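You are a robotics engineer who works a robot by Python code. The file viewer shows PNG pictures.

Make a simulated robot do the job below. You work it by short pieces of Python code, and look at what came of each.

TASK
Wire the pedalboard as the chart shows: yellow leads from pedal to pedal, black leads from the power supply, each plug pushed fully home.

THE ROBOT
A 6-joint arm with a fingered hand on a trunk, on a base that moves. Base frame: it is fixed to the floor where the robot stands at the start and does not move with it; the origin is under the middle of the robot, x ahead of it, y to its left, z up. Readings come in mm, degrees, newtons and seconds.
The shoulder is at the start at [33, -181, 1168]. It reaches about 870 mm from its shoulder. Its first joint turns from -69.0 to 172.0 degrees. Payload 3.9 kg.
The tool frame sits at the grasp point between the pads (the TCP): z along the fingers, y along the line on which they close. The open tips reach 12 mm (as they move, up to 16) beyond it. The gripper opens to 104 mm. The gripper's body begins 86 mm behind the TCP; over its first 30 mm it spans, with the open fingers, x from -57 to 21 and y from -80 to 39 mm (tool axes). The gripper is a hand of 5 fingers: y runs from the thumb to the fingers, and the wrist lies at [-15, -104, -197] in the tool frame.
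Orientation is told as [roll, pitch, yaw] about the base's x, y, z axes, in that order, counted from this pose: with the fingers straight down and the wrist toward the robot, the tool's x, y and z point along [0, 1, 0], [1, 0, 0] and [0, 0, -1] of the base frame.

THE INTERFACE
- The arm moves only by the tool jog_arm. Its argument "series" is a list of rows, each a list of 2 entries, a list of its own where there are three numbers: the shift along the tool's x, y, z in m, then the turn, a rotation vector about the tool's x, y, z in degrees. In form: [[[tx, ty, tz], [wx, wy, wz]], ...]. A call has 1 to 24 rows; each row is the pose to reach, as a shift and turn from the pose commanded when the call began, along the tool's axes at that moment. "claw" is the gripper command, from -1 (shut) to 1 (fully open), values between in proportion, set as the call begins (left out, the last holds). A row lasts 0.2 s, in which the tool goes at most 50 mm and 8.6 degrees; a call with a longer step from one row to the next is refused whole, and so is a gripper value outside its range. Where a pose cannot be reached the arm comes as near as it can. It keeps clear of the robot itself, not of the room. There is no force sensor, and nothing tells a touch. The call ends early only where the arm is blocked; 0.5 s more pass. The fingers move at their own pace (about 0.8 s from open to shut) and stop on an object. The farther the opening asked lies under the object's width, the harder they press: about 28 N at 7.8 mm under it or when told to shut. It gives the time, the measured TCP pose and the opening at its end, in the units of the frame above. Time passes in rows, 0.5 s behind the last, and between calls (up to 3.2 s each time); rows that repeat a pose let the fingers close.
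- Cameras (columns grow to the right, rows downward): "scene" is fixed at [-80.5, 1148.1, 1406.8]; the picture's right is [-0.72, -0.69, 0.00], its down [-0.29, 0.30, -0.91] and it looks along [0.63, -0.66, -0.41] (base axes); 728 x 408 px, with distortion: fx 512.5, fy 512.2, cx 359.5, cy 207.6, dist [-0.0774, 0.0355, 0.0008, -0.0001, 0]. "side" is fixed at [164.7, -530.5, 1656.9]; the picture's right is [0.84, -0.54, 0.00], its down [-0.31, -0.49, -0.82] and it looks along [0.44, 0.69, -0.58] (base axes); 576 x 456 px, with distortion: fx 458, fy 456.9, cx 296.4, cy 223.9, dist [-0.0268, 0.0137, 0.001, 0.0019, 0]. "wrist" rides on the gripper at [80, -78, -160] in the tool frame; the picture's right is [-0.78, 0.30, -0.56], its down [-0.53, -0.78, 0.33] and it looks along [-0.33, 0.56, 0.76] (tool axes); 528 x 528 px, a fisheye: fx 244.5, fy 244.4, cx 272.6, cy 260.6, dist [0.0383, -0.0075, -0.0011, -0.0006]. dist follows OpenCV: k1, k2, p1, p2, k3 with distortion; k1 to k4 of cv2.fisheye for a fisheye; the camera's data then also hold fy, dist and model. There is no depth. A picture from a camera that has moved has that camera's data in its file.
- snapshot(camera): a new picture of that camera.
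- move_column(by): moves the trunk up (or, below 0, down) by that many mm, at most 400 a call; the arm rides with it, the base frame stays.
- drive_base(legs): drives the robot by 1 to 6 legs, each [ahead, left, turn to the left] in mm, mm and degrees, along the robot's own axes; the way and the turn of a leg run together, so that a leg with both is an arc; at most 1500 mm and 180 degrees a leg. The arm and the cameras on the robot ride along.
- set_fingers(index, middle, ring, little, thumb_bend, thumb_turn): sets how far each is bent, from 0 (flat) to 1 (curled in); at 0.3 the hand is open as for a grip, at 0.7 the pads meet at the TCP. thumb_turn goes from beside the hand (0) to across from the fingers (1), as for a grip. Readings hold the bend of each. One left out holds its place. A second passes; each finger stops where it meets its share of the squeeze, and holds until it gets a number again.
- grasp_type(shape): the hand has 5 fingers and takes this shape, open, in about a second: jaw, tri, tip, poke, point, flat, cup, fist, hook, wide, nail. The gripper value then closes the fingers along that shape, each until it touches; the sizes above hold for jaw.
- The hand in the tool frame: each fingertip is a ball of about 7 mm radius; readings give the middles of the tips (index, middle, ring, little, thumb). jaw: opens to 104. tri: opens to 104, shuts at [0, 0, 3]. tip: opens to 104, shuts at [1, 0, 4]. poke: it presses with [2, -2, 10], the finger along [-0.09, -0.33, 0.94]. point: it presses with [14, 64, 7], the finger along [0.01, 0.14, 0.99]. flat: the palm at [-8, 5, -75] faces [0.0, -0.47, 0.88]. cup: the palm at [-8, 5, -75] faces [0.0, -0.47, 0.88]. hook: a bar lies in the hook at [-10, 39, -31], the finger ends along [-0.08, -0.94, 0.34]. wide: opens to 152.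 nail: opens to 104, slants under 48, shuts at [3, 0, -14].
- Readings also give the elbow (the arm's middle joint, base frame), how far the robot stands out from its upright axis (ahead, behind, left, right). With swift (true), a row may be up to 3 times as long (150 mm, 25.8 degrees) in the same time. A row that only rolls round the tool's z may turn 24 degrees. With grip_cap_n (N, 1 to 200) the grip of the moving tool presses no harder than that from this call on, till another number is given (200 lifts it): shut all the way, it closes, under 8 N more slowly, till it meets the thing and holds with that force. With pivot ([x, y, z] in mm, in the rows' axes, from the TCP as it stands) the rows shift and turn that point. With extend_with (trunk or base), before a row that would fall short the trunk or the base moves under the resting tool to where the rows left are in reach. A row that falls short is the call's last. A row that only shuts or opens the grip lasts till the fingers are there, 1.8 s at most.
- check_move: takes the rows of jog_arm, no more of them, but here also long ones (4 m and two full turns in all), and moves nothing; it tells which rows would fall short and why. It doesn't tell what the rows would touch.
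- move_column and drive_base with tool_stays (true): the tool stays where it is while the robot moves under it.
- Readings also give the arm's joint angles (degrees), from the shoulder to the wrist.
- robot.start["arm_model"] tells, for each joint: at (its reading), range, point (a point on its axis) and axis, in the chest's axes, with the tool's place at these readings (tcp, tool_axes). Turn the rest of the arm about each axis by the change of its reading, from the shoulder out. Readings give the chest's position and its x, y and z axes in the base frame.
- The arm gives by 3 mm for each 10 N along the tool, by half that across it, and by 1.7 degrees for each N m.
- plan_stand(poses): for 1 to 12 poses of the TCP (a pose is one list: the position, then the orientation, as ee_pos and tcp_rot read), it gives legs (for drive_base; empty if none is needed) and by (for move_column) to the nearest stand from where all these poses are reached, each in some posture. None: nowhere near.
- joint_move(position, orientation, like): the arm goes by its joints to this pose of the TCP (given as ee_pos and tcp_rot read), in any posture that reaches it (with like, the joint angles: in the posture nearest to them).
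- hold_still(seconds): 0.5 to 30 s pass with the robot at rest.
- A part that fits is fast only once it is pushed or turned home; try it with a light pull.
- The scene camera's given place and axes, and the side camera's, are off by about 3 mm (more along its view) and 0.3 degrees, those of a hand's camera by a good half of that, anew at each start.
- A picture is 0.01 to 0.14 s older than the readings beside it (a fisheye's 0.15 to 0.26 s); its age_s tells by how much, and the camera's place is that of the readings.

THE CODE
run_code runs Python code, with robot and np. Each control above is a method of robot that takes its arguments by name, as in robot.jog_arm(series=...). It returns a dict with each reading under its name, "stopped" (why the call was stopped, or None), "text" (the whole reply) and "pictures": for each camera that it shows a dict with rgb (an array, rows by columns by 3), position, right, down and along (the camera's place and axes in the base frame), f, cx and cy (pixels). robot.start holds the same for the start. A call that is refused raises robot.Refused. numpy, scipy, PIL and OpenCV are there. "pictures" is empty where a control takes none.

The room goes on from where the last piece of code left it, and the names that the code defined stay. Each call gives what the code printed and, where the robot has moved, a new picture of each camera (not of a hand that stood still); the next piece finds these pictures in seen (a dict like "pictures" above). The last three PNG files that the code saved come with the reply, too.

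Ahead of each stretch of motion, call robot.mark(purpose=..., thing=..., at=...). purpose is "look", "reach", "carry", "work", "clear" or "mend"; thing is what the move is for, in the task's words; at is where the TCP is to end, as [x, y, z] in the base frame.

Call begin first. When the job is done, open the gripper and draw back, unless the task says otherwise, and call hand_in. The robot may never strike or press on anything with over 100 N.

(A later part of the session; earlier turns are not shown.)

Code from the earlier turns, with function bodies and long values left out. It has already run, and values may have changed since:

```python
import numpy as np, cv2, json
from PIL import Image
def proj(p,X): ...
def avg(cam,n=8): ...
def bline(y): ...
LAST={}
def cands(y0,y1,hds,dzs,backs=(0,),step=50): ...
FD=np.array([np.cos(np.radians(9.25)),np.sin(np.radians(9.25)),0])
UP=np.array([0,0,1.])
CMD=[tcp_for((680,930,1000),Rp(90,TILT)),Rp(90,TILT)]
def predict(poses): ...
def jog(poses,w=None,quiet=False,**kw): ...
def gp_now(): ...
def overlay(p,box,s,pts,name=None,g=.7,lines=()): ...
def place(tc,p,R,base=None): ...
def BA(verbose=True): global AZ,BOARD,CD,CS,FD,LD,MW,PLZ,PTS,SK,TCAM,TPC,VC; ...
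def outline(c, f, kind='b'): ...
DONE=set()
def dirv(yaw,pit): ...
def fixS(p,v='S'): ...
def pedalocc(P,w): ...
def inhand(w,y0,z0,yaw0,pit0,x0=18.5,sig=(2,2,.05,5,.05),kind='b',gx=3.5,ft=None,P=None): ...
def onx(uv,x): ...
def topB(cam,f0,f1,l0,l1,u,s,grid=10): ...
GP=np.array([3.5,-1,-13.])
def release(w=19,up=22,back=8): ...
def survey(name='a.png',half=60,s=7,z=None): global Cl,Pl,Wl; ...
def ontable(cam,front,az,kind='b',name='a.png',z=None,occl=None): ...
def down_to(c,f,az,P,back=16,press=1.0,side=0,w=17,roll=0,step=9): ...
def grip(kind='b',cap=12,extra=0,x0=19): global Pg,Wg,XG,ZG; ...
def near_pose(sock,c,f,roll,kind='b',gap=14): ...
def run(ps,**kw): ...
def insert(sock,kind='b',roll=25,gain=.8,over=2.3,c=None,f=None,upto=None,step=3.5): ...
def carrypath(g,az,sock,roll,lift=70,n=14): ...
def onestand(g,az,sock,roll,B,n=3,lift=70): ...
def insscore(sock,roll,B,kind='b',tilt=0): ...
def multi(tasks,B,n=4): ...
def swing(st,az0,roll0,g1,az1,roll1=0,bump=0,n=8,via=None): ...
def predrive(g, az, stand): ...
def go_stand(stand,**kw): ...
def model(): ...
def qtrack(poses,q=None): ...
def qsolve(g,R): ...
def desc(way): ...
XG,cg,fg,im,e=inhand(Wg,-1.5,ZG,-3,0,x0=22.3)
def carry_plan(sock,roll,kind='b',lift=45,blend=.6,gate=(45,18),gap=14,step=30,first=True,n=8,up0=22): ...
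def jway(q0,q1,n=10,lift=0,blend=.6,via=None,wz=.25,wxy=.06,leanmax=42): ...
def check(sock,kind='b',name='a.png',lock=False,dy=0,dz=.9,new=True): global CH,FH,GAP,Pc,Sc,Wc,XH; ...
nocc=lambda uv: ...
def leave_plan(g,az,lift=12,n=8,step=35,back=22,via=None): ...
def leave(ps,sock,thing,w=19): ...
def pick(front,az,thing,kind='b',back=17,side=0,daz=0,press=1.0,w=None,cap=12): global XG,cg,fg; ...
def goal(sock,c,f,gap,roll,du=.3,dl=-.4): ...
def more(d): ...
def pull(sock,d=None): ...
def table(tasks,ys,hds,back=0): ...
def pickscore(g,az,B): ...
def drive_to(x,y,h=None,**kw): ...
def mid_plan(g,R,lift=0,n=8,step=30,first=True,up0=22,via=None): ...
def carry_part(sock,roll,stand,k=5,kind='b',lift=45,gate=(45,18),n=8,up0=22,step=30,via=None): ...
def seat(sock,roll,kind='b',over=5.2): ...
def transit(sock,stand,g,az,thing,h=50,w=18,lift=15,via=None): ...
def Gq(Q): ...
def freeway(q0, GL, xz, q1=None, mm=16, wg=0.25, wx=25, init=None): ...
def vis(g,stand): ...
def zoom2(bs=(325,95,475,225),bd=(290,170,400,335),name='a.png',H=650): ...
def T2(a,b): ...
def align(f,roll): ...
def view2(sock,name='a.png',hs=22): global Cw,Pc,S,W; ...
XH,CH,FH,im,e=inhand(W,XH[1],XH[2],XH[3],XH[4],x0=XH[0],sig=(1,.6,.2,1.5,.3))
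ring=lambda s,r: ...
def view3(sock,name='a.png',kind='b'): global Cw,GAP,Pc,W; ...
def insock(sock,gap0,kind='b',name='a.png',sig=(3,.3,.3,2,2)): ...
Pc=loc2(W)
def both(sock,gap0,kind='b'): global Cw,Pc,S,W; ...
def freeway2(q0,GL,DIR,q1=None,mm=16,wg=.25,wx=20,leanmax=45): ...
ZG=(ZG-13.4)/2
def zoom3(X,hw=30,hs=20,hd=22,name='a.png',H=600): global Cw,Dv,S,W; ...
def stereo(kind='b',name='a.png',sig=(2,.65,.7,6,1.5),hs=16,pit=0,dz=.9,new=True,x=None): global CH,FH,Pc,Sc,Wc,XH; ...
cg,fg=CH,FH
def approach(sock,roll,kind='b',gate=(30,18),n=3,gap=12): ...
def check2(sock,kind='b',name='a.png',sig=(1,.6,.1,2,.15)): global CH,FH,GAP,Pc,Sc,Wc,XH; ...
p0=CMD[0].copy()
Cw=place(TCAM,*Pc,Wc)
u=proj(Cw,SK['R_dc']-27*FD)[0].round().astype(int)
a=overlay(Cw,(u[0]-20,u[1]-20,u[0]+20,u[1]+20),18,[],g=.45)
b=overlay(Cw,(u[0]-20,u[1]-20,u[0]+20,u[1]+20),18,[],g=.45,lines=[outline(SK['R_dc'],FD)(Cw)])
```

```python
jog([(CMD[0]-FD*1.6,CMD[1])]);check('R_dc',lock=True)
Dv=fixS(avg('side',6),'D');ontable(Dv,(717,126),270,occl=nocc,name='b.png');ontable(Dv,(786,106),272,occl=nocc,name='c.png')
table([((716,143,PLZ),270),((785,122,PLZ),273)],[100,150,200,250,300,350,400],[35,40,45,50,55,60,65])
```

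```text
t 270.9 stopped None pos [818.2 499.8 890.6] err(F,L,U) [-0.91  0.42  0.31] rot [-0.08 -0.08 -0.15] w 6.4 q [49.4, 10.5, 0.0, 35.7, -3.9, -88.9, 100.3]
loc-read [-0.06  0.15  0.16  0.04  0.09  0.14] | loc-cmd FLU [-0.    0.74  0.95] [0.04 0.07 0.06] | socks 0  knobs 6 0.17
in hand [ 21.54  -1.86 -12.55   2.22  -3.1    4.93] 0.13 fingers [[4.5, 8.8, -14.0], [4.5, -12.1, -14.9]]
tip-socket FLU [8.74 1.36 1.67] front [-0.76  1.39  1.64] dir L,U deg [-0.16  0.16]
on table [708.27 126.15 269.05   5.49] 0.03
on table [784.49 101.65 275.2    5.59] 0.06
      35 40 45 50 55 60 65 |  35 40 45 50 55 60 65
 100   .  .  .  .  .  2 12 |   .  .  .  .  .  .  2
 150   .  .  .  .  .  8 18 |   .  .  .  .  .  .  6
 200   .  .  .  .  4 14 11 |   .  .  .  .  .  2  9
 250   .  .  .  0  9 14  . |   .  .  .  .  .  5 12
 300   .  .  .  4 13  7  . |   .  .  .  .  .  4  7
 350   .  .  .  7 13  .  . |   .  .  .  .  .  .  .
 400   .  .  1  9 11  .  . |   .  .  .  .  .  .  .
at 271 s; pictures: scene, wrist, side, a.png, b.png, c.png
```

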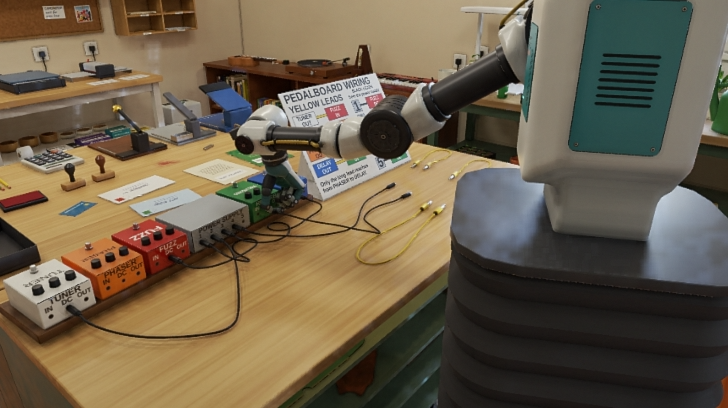

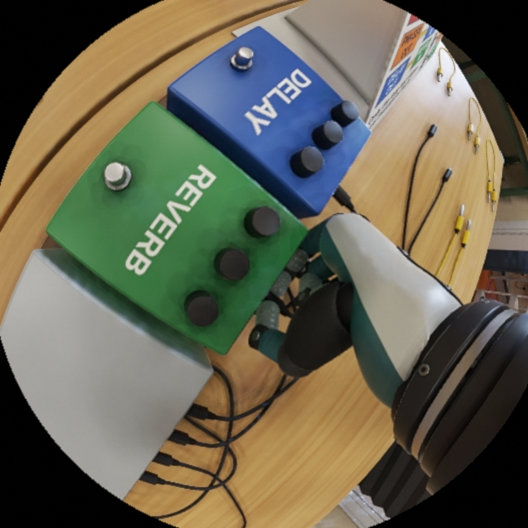

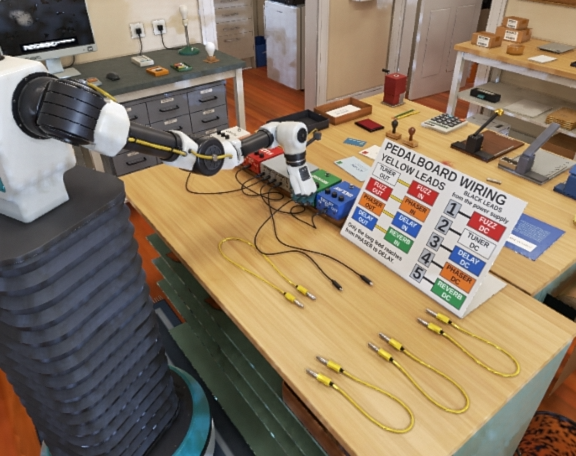

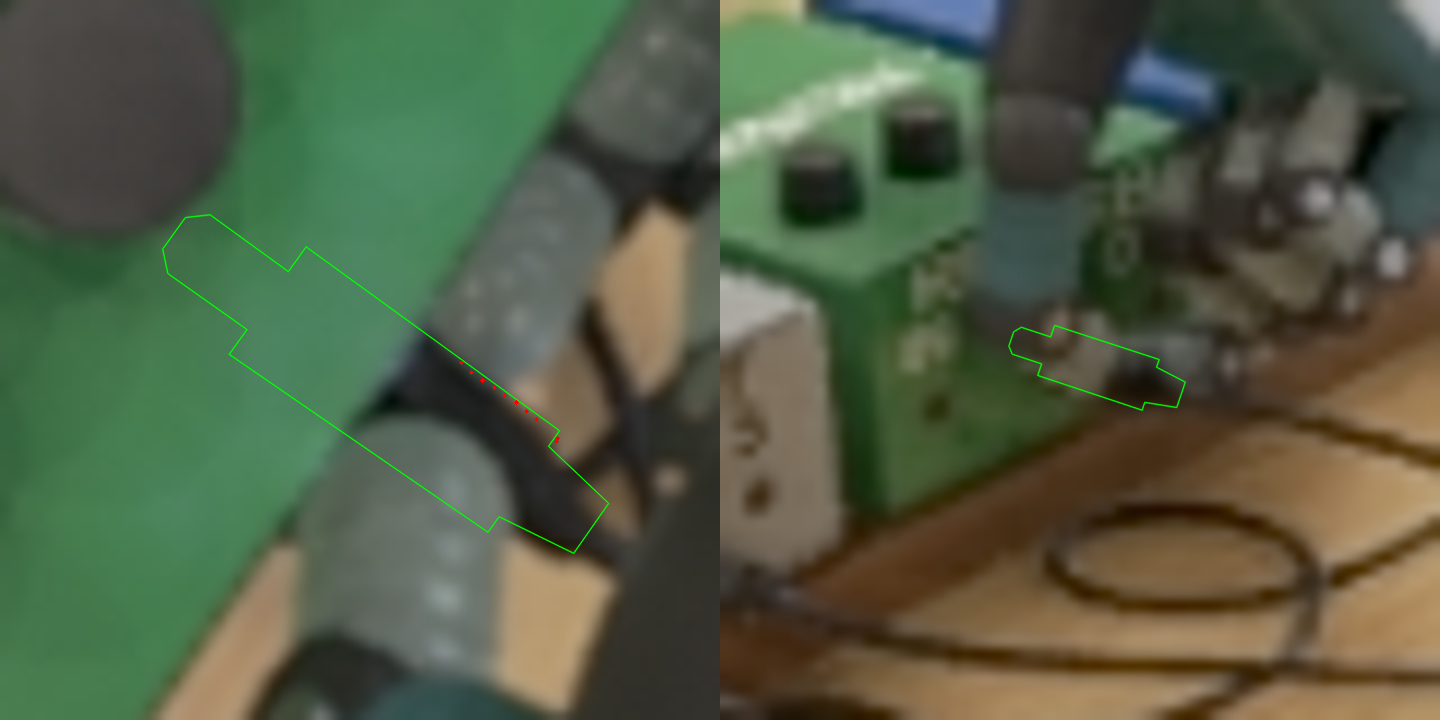

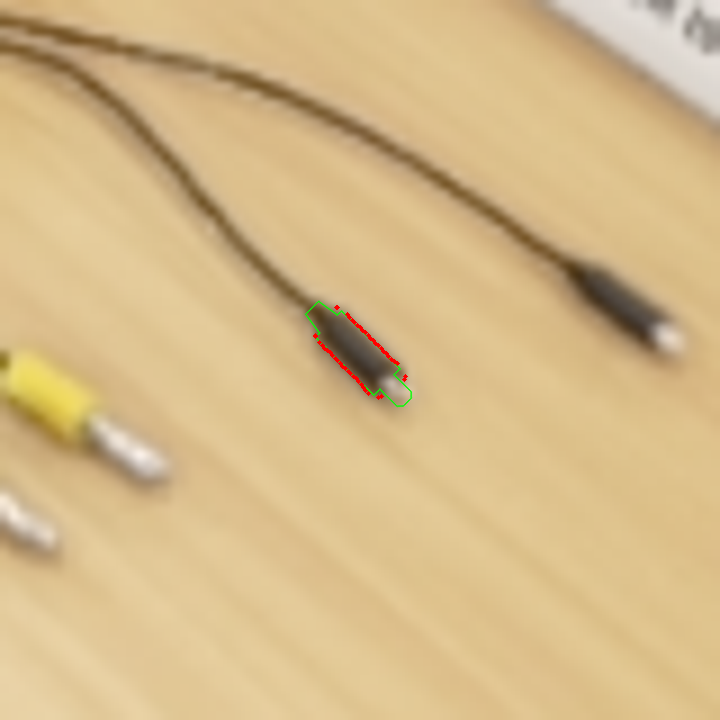

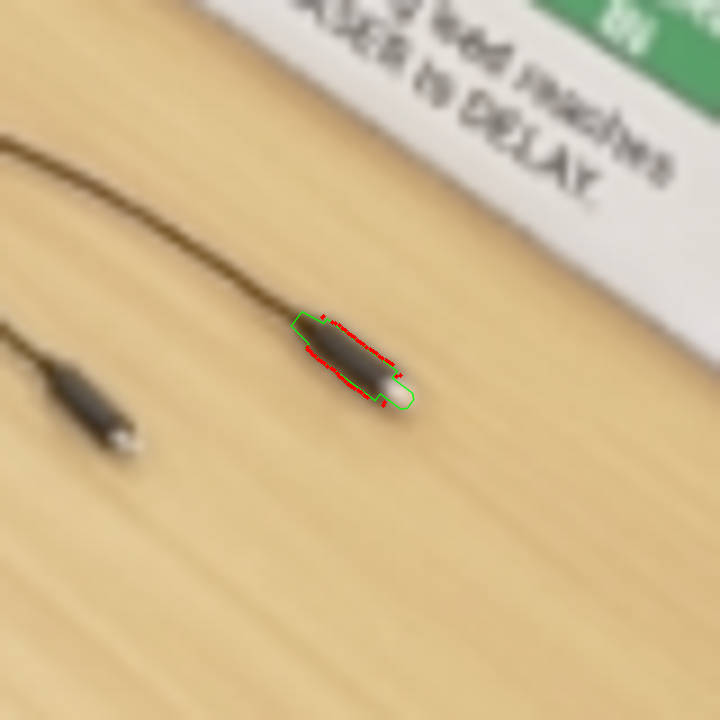

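```python
DONE.add('R_dc');print(LAST['text'][-900:])
multi([((708.5,142,PLZ),266)],cands(200,400,(52,54,56,58,60),(170,),(0,),25),6)
```

```text
time: 270.9
ee_pos: [818.2, 499.8, 890.6]
tcp_rot: [-1.7, 25.9, -78.5]
width: 6.4
shape: nail
bend: [0.75, 1.0, 1.0, 1.0, 0.5, 1.0]
fingertips: [[4.5, 8.8, -14.0], [-7.4, -2.1, -58.4], [-25.8, -3.2, -66.3], [-36.7, -5.2, -70.7], [4.5, -12.1, -14.9]]
joint angles: [49.4, 10.5, 0.0, 35.7, -3.9, -88.9, 100.3]
elbow: [498.8, 453.9, 1154.1]
joints allow a turn about the tool's z of: [0.0, -140.0]
trunk travel left (down, up): [-445.0, 12.0]
robot x, y, heading: [144.5, 516.7, 30.9]
stands out: [614.0, 309.0, 284.0, 437.0]
chest position: [119.2, 502.4, 1348.5]
chest axes: [[0.8586, 0.5126, -0.0032], [-0.5126, 0.8586, 0.003], [0.0043, -0.001, 1.0]]
[166. 200.  60. 170.] [19.] [[-10, 58, 0, 80, 90, -96, -127]]
[164. 225.  58. 170.] [17.] [[-9, 57, 0, 79, 88, -98, -130]]
[159. 275.  56. 170.] [17.] [[-11, 60, 0, 76, 90, -97, -135]]
[162. 250.  58. 170.] [16.] [[-13, 61, 0, 78, 92, -95, -132]]
[164. 225.  60. 170.] [16.] [[-14, 61, 0, 80, 93, -93, -130]]
[157. 300.  54. 170.] [16.] [[-9, 59, 0, 74, 88, -99, -138]]
at 271 s; pictures: none, as the robot has not moved
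```

```python
transit('REVERB DC',(bline(275),275,56),(708.5,142,PLZ),266,'other plug of the fifth black lead',h=52,lift=25)
```

```text
[585.27 163.36 918.98] 240.9
   [785. 448. 944.] FLU [ -65. -179.   42.] az 41 lean 34 xz -0.02
   [762. 408. 950.] FLU [ -94. -215.   49.] az 71 lean 38 xz 0.06
   [732. 365. 954.] FLU [-131. -252.   52.] az 102 lean 39 xz 0.16
   [703. 320. 953.] FLU [-167. -292.   52.] az 133 lean 36 xz 0.24
   [675. 275. 949.] FLU [-201. -332.   47.] az 164 lean 31 xz 0.28
   [648. 232. 940.] FLU [-235. -370.   38.] az 194 lean 23 xz 0.26
   [618. 194. 929.] FLU [-270. -403.   27.] az 220 lean 13 xz 0.17
   [585. 163. 919.] FLU [-308. -428.   17.] az 241 lean 0 xz 0.0
36 (array([ -18.,   71.,    0.,   83.,  102.,  -94., -131.]), np.float64(11.6)) 17.824527201256103
12 (array([ -19.,   73.,    0.,   84.,  104.,  -93., -131.]), np.float64(12.8))
t 279.7 stopped None pos [583.1 167.6 906.1] err(F,L,U) [-2.85  1.17  0.12] rot [ 0.08 -0.27  0.1 ] w 18.2 q [-21.5, 75.1, 0.0, 85.4, 106.2, -90.3, -130.9]
{'time': 282.4, 'stopped': None, 'ee_pos': [706.6, 153.7, 907.9], 'tcp_rot': [-0.1, 0.3, 176.5], 'width': 18.2, 'joint angles': [-21.8, 75.4, 0.0, 85.6, 106.5, -90.1, -130.7], 'robot x, y, heading': [156.4, 278.9, 56.4]}
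cmd-read [-0.34 -0.14 -0.64]
[707.   150.   920.26]
loc-read [-0.98 -0.12 -0.72 -0.03  0.02  0.03] | loc-cmd FLU [-0.06  0.17 -0.63] [-0.06 -0.08  0.05] | socks 1 0.01 knobs 0
at 282 s; pictures: scene, wrist, side, a.png
```

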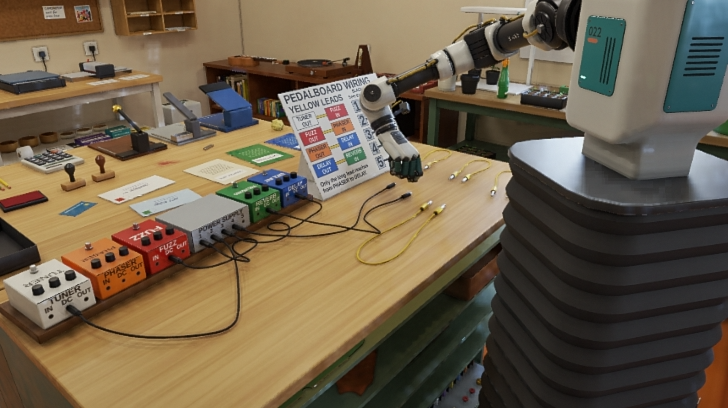

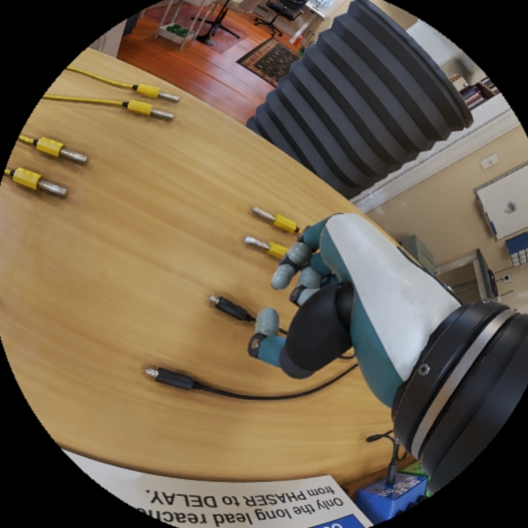

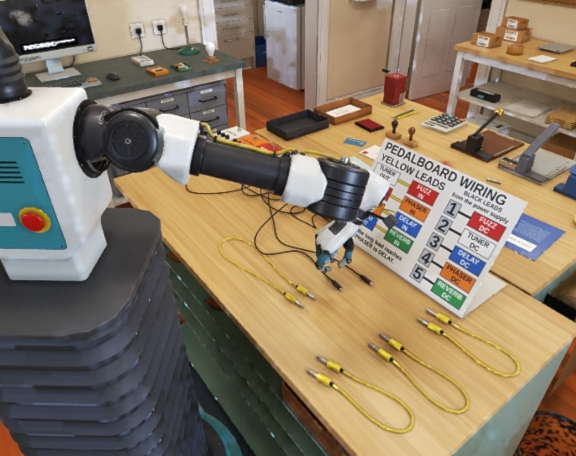

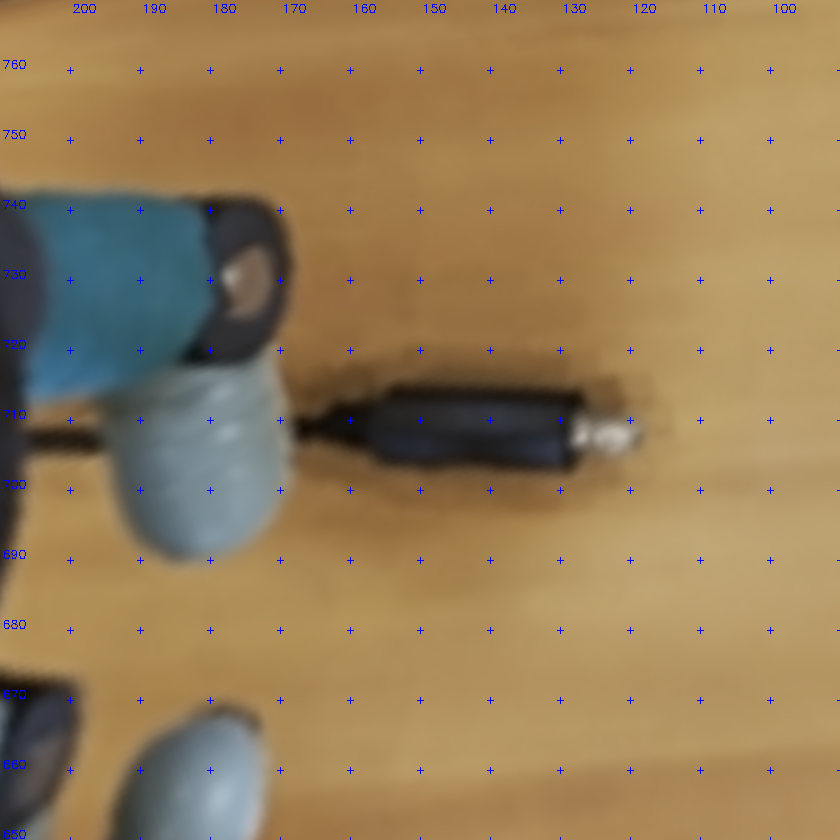

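```python
pick((708.6,128.2),269,'other plug of the fifth black lead',back=17.5);ZG=(ZG-13.4)/2;print(XG,ZG)
multi([('S5',27)],cands(500,750,(45,50,53,56,60),(170,),(0,),25),8)
```

```text
on table [708.43 127.75 268.12   5.61] 0.09
6 (array([ -10.,   60.,    0.,   76.,   89., -100., -136.]), np.float64(14.9))
t 284.4 stopped None pos [708.6 148.7 854. ] err(F,L,U) [ 0.4   0.03 -0.23] rot [ 0.25  0.01 -0.17] w 15.6 q [-10.1, 60.1, 0.0, 75.7, 89.1, -99.7, -136.1]
before closing [ 20.74  -1.2  -13.     0.55   0.     5.47] [708.6 148.7 854. ]
t 286.0 stopped None pos [708.9 148.7 854.2] err(F,L,U) [ 0.7  -0.02 -0.03] rot [ 0.25  0.01 -0.17] w 6.5 q [-10.1, 60.2, 0.0, 75.8, 89.1, -99.7, -136.1]
[[3.8, 8.5, -13.5], [3.4, -11.5, -15.7]]
loc-read [0. 0. 0. 0. 0. 0.] | loc-cmd FLU [ 0.87 -0.74  0.62] [ 0.25  0.02 -0.23] | socks 0  knobs 0 
in hand [ 21.03  -0.81 -12.13  -2.93  -0.     5.65] 0.17
[ 21.03  -0.81 -12.13  -2.93  -0.     5.65] -12.766524532621485
[120. 725.  45. 170.] [24.] [[17, 45, 0, 65, 33, -91, 109]]
[129. 625.  53. 170.] [22.] [[10, 46, 0, 74, 37, -93, 122]]
[126. 650.  50. 170.] [21.] [[13, 44, 0, 71, 34, -94, 118]]
[122. 700.  45. 170.] [21.] [[19, 42, 0, 66, 30, -93, 110]]
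[135. 550.  60. 170.] [21.] [[7, 48, 0, 78, 40, -94, 131]]
[118. 750.  45. 170.] [21.] [[15, 47, 0, 64, 36, -89, 107]]
[124. 675.  50. 170.] [21.] [[10, 47, 0, 72, 38, -91, 118]]
[131. 600.  56. 170.] [21.] [[7, 48, 0, 76, 40, -93, 127]]
at 286 s; pictures: scene, wrist, side, b.png, a.png
```

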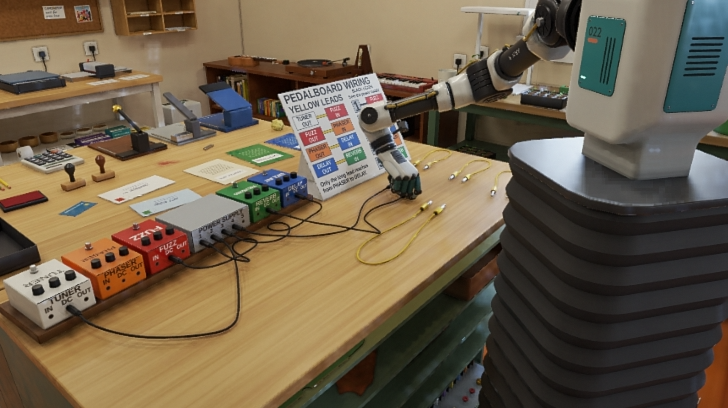

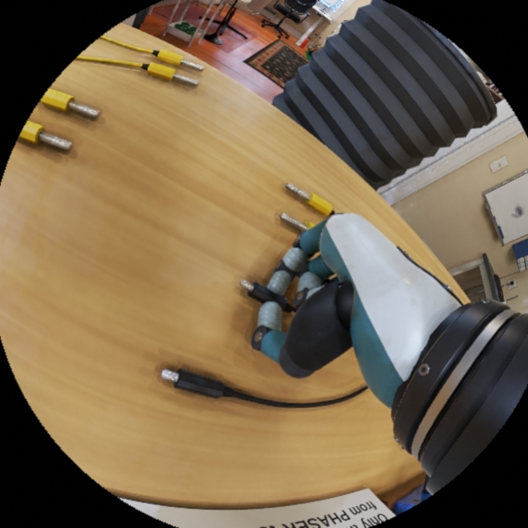

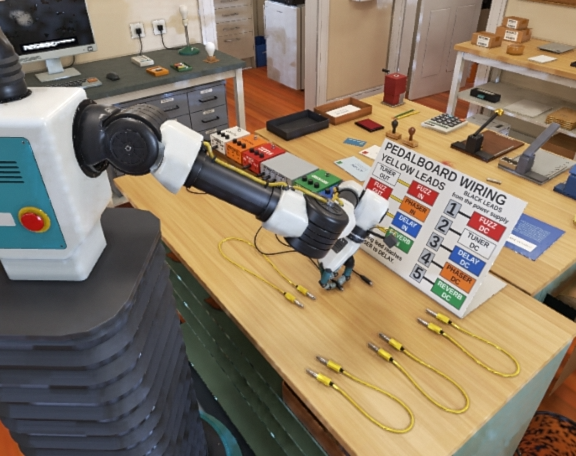

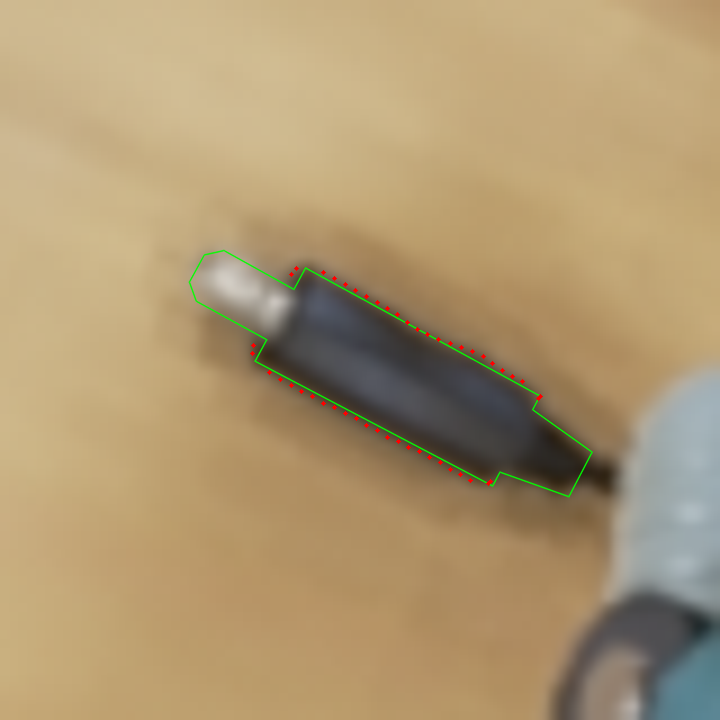

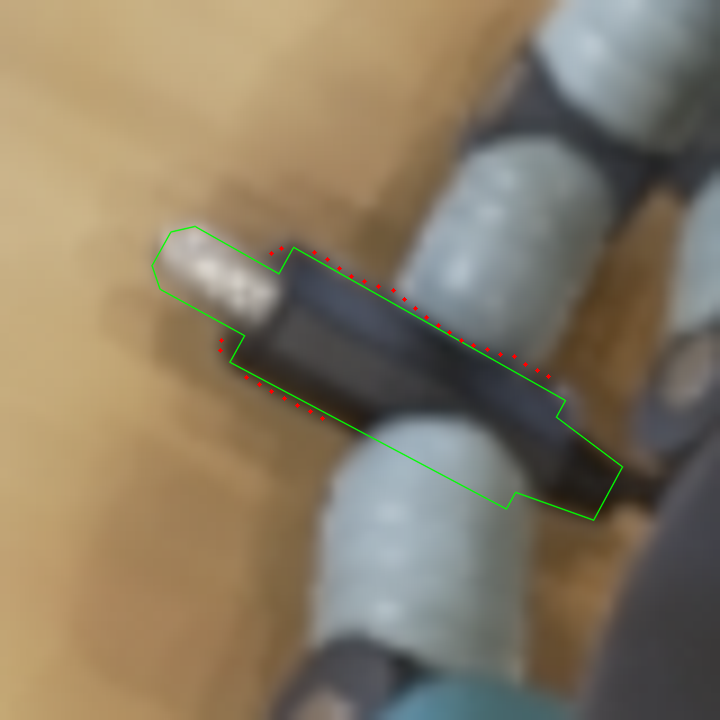

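```python
SB=(bline(600),600,56.4)
ps=carry_part('S5',27,SB,k=7,lift=85,gate=(50,25))
```

```text
[-20.92  70.37   0.   104.32  62.45 -84.13 154.28] 13.033024525563533
   [732. 157. 925.] FLU [-164. -458.   23.] az 242 lean 20 xz 0.27
   [745. 175. 958.] FLU [-149. -442.   56.] az 209 lean 34 xz 0.33
   [751. 199. 982.] FLU [-138. -420.   80.] az 176 lean 42 xz 0.23
   [756. 224. 993.] FLU [-130. -396.   92.] az 144 lean 44 xz 0.06
   [758. 240. 990.] FLU [-125. -380.   88.] az 110 lean 42 xz -0.07
   [764. 250. 975.] FLU [-118. -371.   74.] az 76 lean 37 xz -0.14
   [768. 251. 954.] FLU [-113. -371.   52.] az 41 lean 30 xz -0.11
   [766. 240. 928.] FLU [-118. -381.   26.] az 7 lean 27 xz -0.02
33 (array([-16.,  72.,   0., 102.,  65., -87., 117.]), np.float64(11.1))
after drive [742.63 571.56 953.6 ] [-86.78 -50.26  51.96]
at 286 s; pictures: none, as the robot has not moved
```

```python
gn,Rn_=near_pose('S5',cg,fg,27);robot.mark(purpose='carry',thing='fifth black lead to supply outlet 5',at=[float(v) for v in gn-Rn_@GP])
run(ps);go_stand(SB);stereo()
```

```text
33 (array([-16.,  72.,   0., 102.,  65., -87., 117.]), np.float64(11.1))
t 293.7 stopped None pos [763.3 251.1 941.4] err(F,L,U) [ 2.36 -0.94 -0.86] rot [ 0.17 -0.08 -0.17] w 6.5 q [-14.3, 69.5, 0.0, 101.0, 63.2, -88.5, 116.0]
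{'time': 296.4, 'stopped': None, 'ee_pos': [736.6, 575.4, 941.7], 'tcp_rot': [-7.2, 29.5, -51.9], 'width': 6.1, 'joint angles': [-14.2, 69.5, 0.0, 101.1, 63.2, -88.5, 115.9], 'robot x, y, heading': [132.8, 599.3, 56.7]}
cmd-read [ 0.28 -0.1   0.19]
loc-read [-1.05  0.64  0.46  0.03 -0.04 -0.12] | loc-cmd FLU [-1.35  0.38  0.68] [ 0.1  -0.01 -0.06] | socks 0  knobs 7 0.19
in hand [ 21.57  -2.14 -12.84  -3.12   2.88   5.61] 0.14 fingers [[3.8, 8.5, -13.5], [2.9, -12.6, -15.0]]
box (np.int64(241), np.int64(196), np.int64(273), np.int64(228)) 1 mm deeper moves the tip by [4.04 7.95]
at 296 s; pictures: scene, wrist, side, a.png
```

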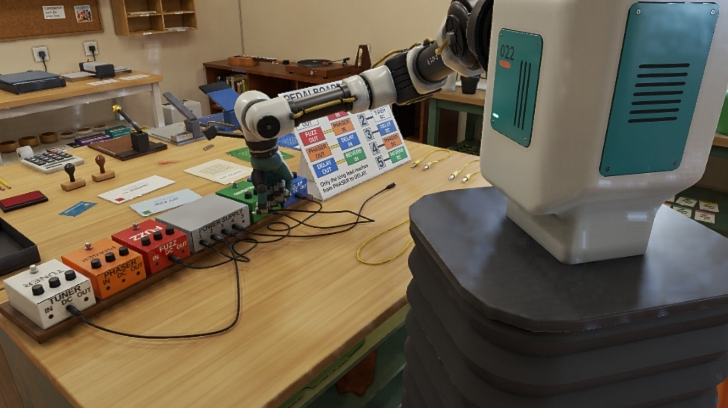

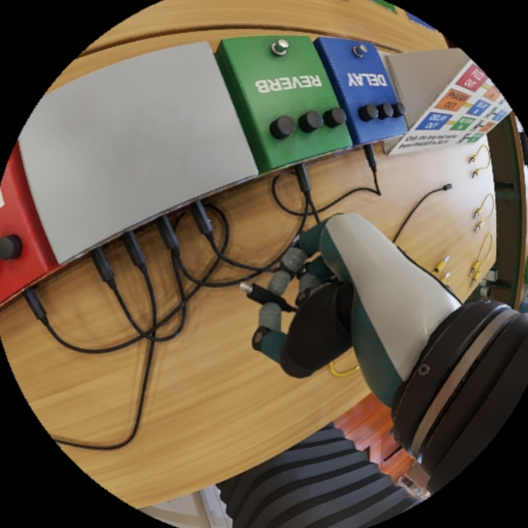

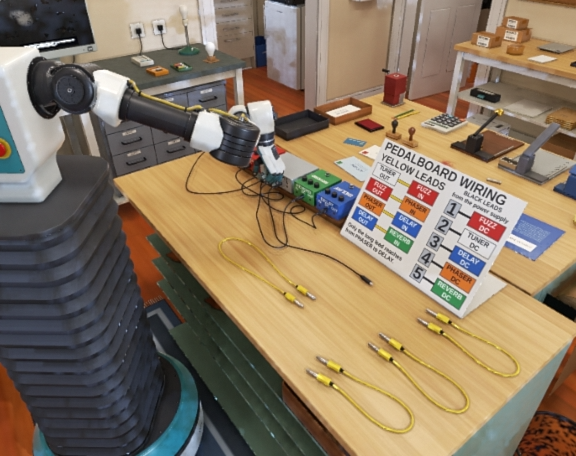

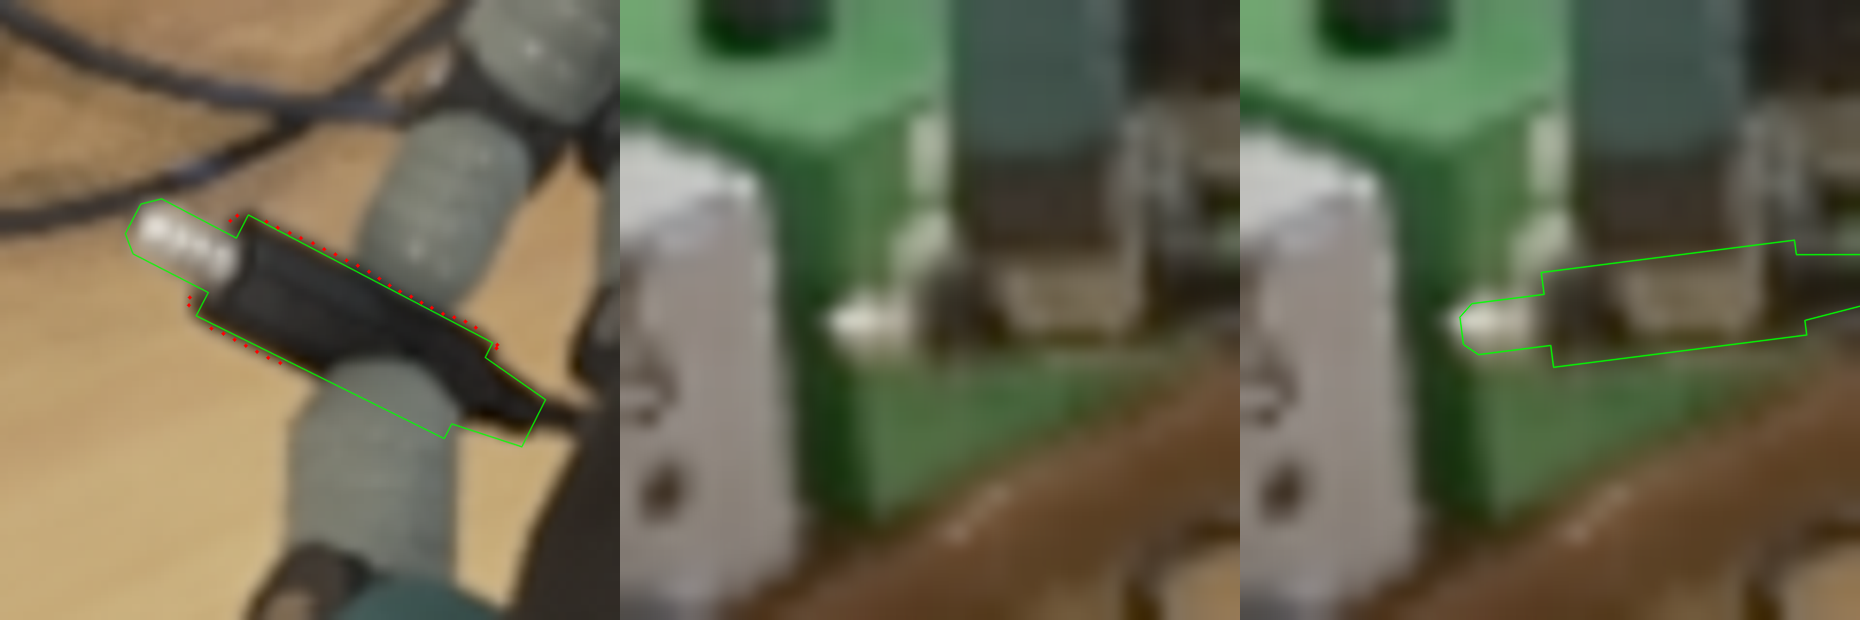

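```python
stereo(new=False,x=[21.9,-2.3,-13.15,-3.8,1.4],sig=(2,.65,.1,6,.1))
W=Wc;Cw=place(TCAM,*Pc,Wc);ims=[]
for s_ in ('S3','S4','R_dc','D_dc'):
    print(s_,end=' ');insock(s_,0.3,name='c.png',sig=(2,.3,.3,2,2));ims.append(np.array(Image.open('c.png'))[180:540,900:1440])
Image.fromarray(np.vstack([np.hstack(ims[:2]),np.hstack(ims[2:])])).save('c.png')
```

```text
in hand [ 21.76  -2.3  -13.17  -3.81   1.41   5.59] 0.13 fingers [[3.8, 8.5, -13.5], [2.9, -12.6, -15.0]]
box (np.int64(241), np.int64(196), np.int64(273), np.int64(228)) 1 mm deeper moves the tip by [4.04 7.95]
S3 gap,dl,du,aL,aU,r [ 0.16  1.67  0.05  1.2  -1.03  3.98] 0.05 in tool [107.55  23.17  20.7 ] [ 0.85  0.41 -0.32]
S4 gap,dl,du,aL,aU,r [ 0.41  1.57  0.05  2.55 -2.35  3.87] 0.06 in tool [91.39 46.04  9.62] [ 0.87  0.4  -0.29]
R_dc gap,dl,du,aL,aU,r [ 0.7   1.35 -0.14 -2.79  0.03  4.15] 0.06 in tool [ 33.9  128.57 -30.18] [ 0.81  0.45 -0.36]
D_dc gap,dl,du,aL,aU,r [ 1.05  0.76 -0.26 -0.61 -1.37  4.46] 0.15 in tool [-21.76 208.31 -68.74] [ 0.84  0.44 -0.33]
at 296 s; pictures: a.png, c.png
```

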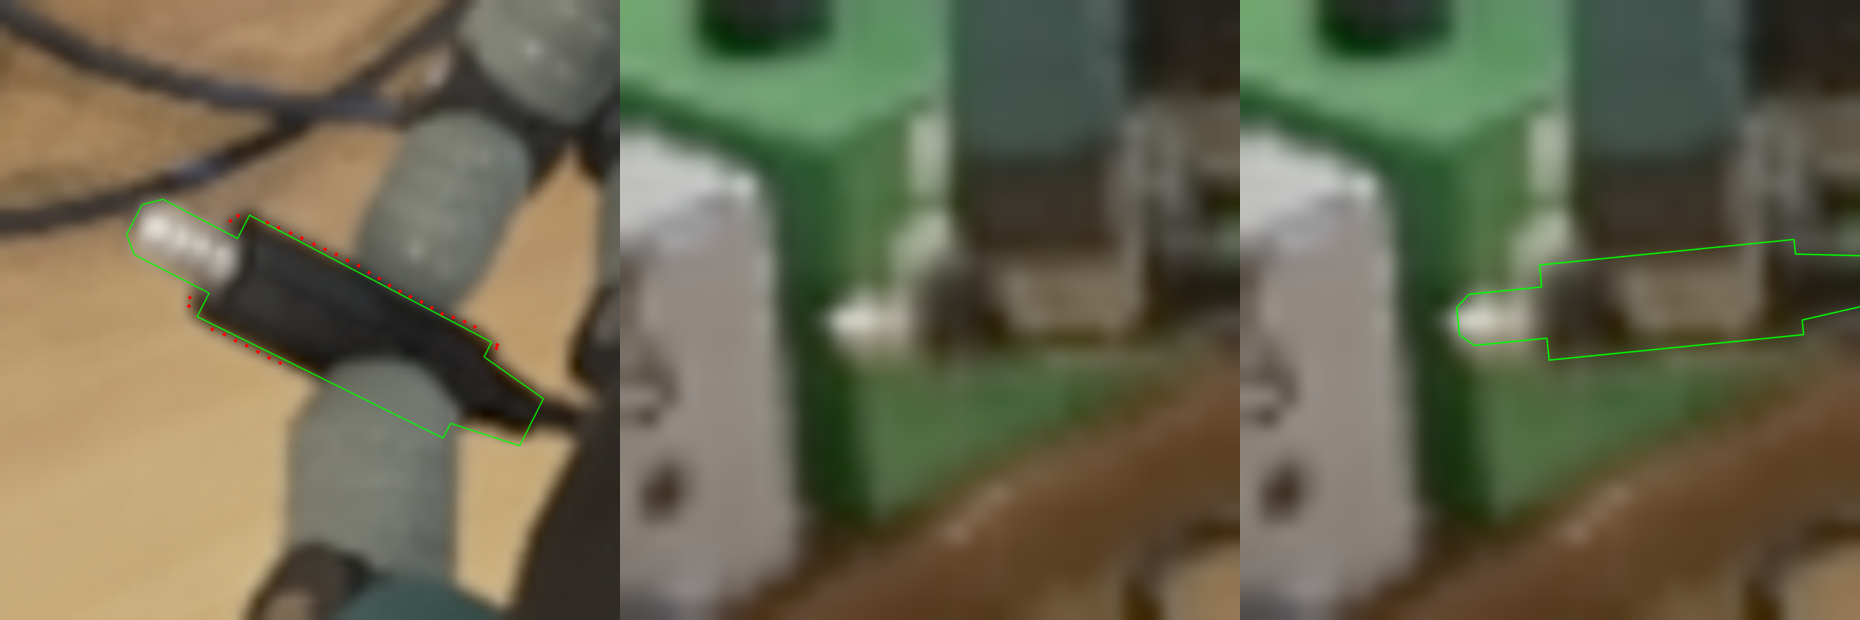

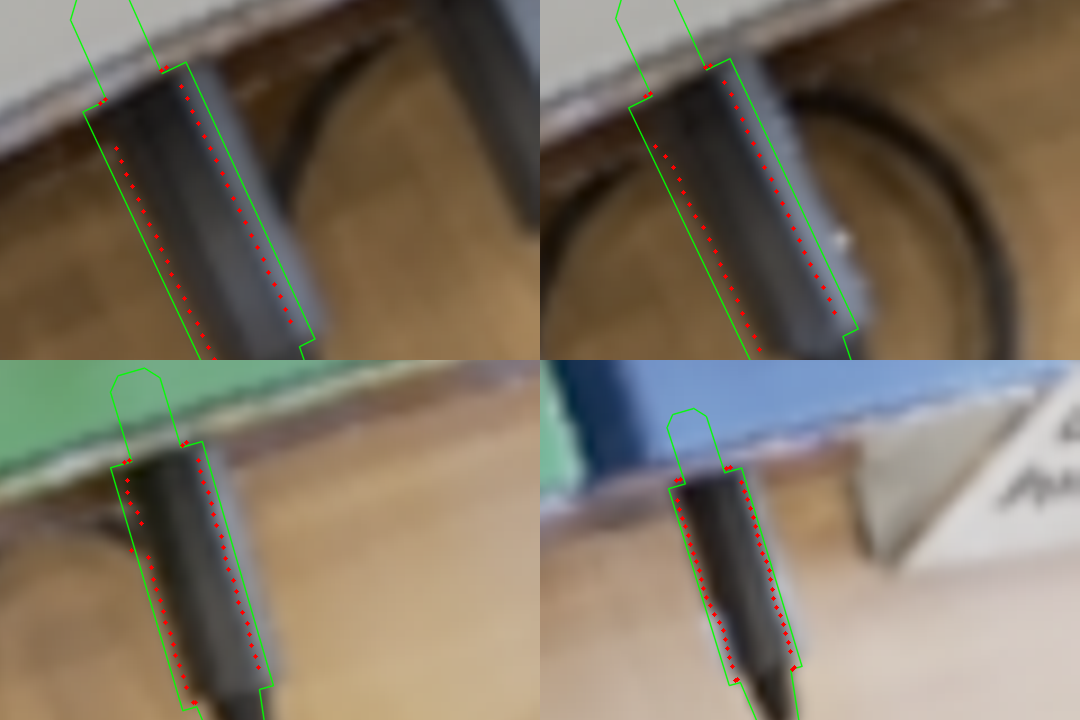

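```python
cg,fg=CH,FH
ps=approach('S5',27,gate=(25,15),n=2);assert predict(ps)[1]>5
robot.mark(purpose='carry',thing='fifth black lead to supply outlet 5',at=[float(v) for v in ps[-1][0]]);run(ps);check2('S5')
```

```text
[757. 570. 935.] FLU [-73. -54.  33.] az 23 lean 28 xz -0.06
   [767. 564. 916.] FLU [-64. -62.  14.] az 5 lean 27 xz -0.01
   [792. 568. 901.] FLU [-39. -62.  -1.] az 5 lean 27 xz -0.01
(array([ -1.,  52.,   0.,  85.,  46., -94., 138.]), np.float64(14.5)) [(array([  7.48,  48.88,   0.  ,  76.42,  40.98, -95.22, 131.29]), np.float64(19.77908244144612))]
7 (array([ -1.,  52.,   0.,  85.,  46., -94., 138.]), np.float64(14.5))
t 298.4 stopped None pos [786.  572.9 887.7] err(F,L,U) [-1.64  0.48 -1.26] rot [ 0.05  0.16 -0.01] w 6.2 q [-0.8, 52.3, 0.0, 85.4, 46.0, -94.1, 137.8]
loc-read [-0.28  0.29  0.68  0.14  0.04  0.17] | loc-cmd FLU [-1.21  0.17  0.11] [0.22 0.24 0.18] | socks 0  knobs 6 0.1
in hand [ 21.62  -2.43 -13.17  -0.74   1.41   5.76] 0.14 fingers [[3.8, 8.5, -13.5], [2.9, -12.6, -15.0]]
tip-socket FLU [-12.37  -1.57  -0.56] front [-21.86  -1.14  -0.29] dir L,U deg [-2.56 -1.61]
at 298 s; pictures: scene, wrist, side, a.png
```

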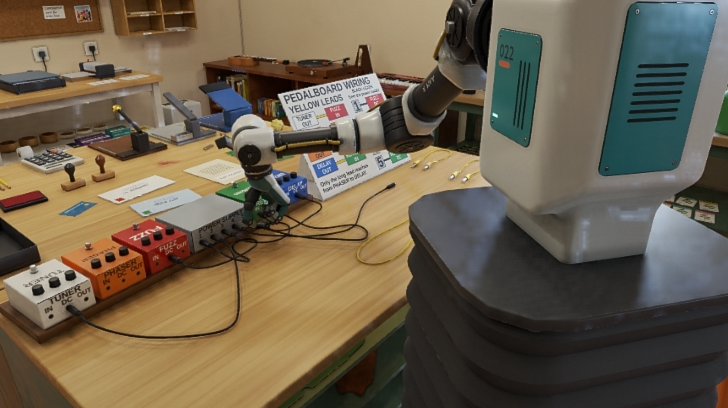

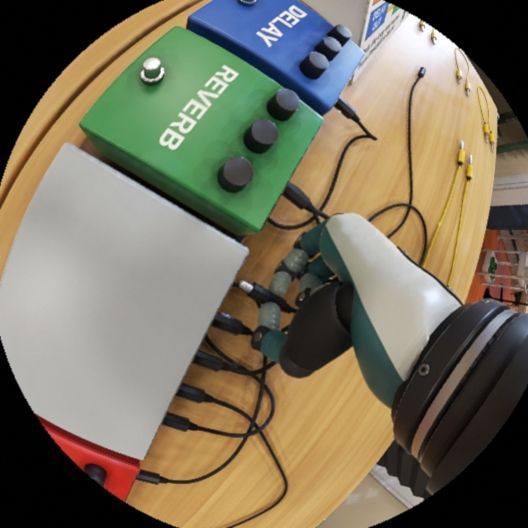

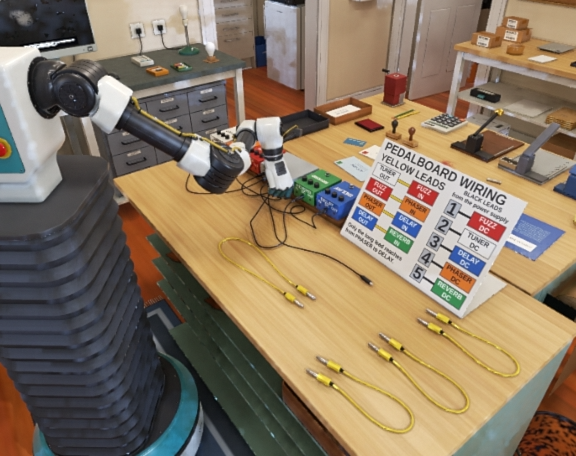

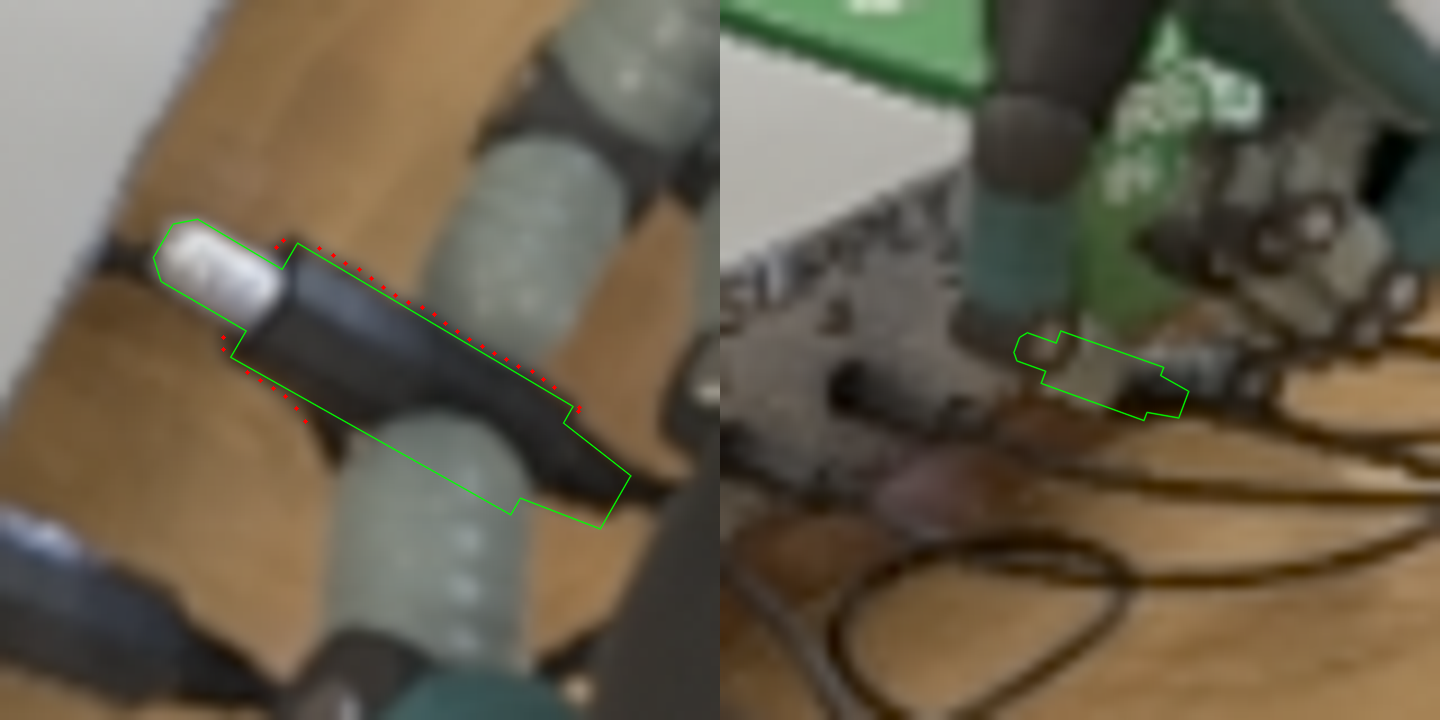

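```python
for w_ in (W,Wc):
    print(inhand(w_,-2.3,-13.15,-2,1.4,x0=21.7,sig=(2,.6,.1,6,6))[0])
box=(232,268,305,322)
a=overlay(W,box,12,[],g=.55);b=overlay(Wc,box,12,[],g=.55);Image.fromarray(np.hstack([a,b])).save('a.png')
u=proj(Sc,gp_now())[0].round().astype(int);cw=Pc[0]+Pc[1]@CH;fw=Pc[1]@FH
a=overlay(Sc,(u[0]-16,u[1]-14,u[0]+24,u[1]+16),20,[],g=.5);b=overlay(Sc,(u[0]-16,u[1]-14,u[0]+24,u[1]+16),20,[cw-45*fw],g=.5,lines=[outline(cw,fw)(Sc)]);Image.fromarray(np.hstack([a,b])).save('b.png')
```

```text
[ 21.66  -2.29 -13.15  -1.89   5.61   5.6 ]
[ 21.58  -2.43 -13.15   0.98   4.59   5.77]
at 298 s; pictures: a.png, b.png
```

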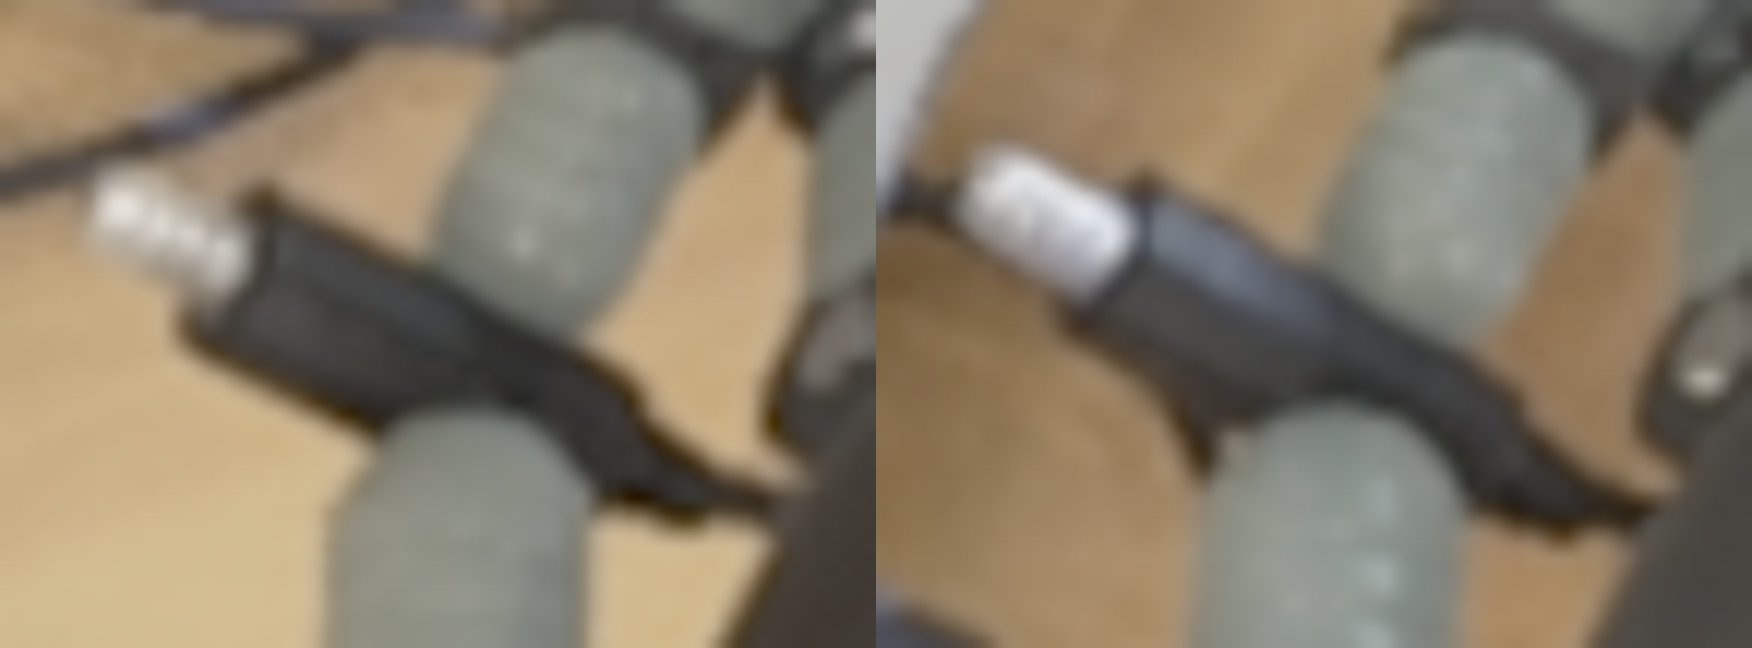

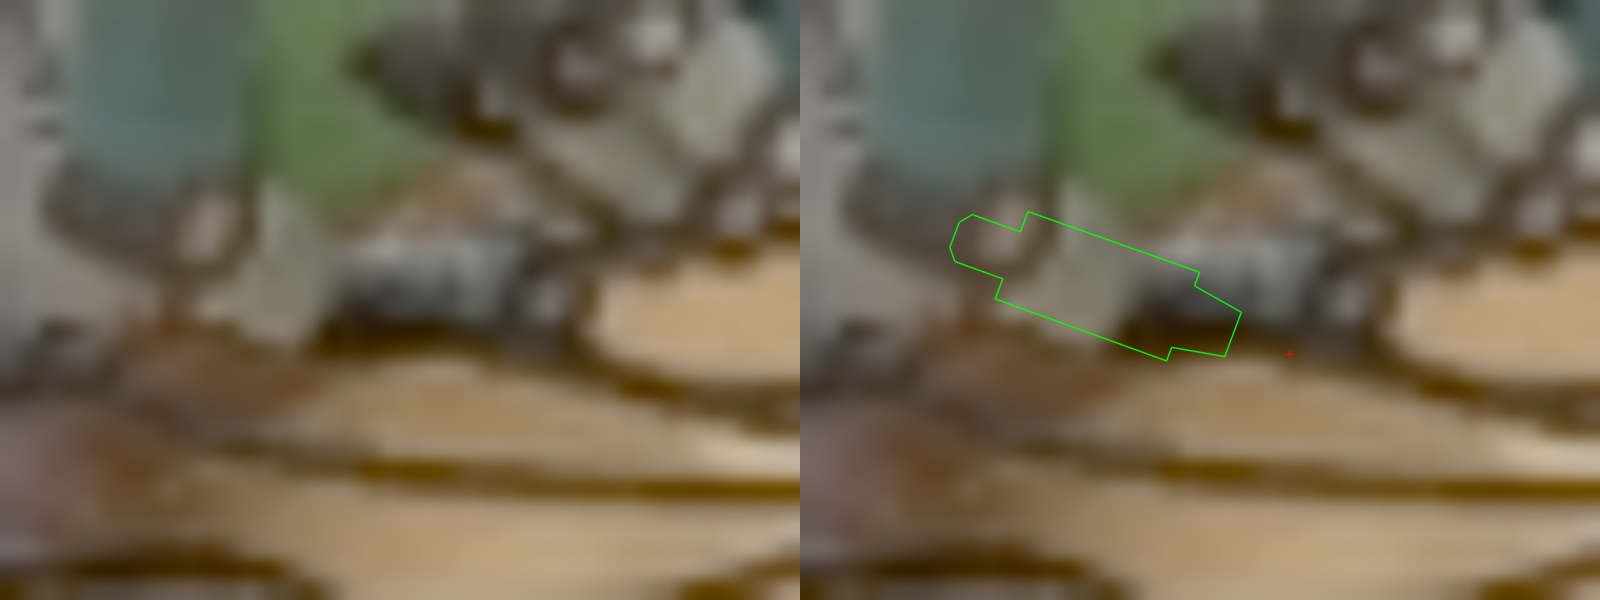

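```python
goal.__defaults__=(.3,-.3)
insert('S5',roll=27,gain=.9,over=5.5);check('S5',lock=True)
```

```text
7 (array([  6.,  49.,   0.,  78.,  40., -94., 130.]), np.float64(21.3))
t 300.2 stopped None pos [811.6 576.6 888.2] err(F,L,U) [-3.27  0.16 -0.73] rot [ 0.05 -0.1  -0.18] w 6.2 q [5.5, 49.2, 0.0, 78.1, 40.3, -93.5, 130.5]
loc-read [-0.71 -0.19 -0.11  0.05  0.03  0.07] | loc-cmd FLU [-4.16 -0.41 -0.52] [ 0.15 -0.07 -0.11] | socks 0  knobs 6 0.11
in hand [ 18.3   -1.3  -13.18  -1.51   1.42   5.29] 0.21 fingers [[3.8, 8.5, -13.5], [1.2, -11.8, -15.1]]
tip-socket FLU [ 8.62 -1.82 -0.62] front [-0.88 -1.85 -0.7 ] dir L,U deg [0.15 0.47]
at 300 s; pictures: scene, wrist, side, a.png
```

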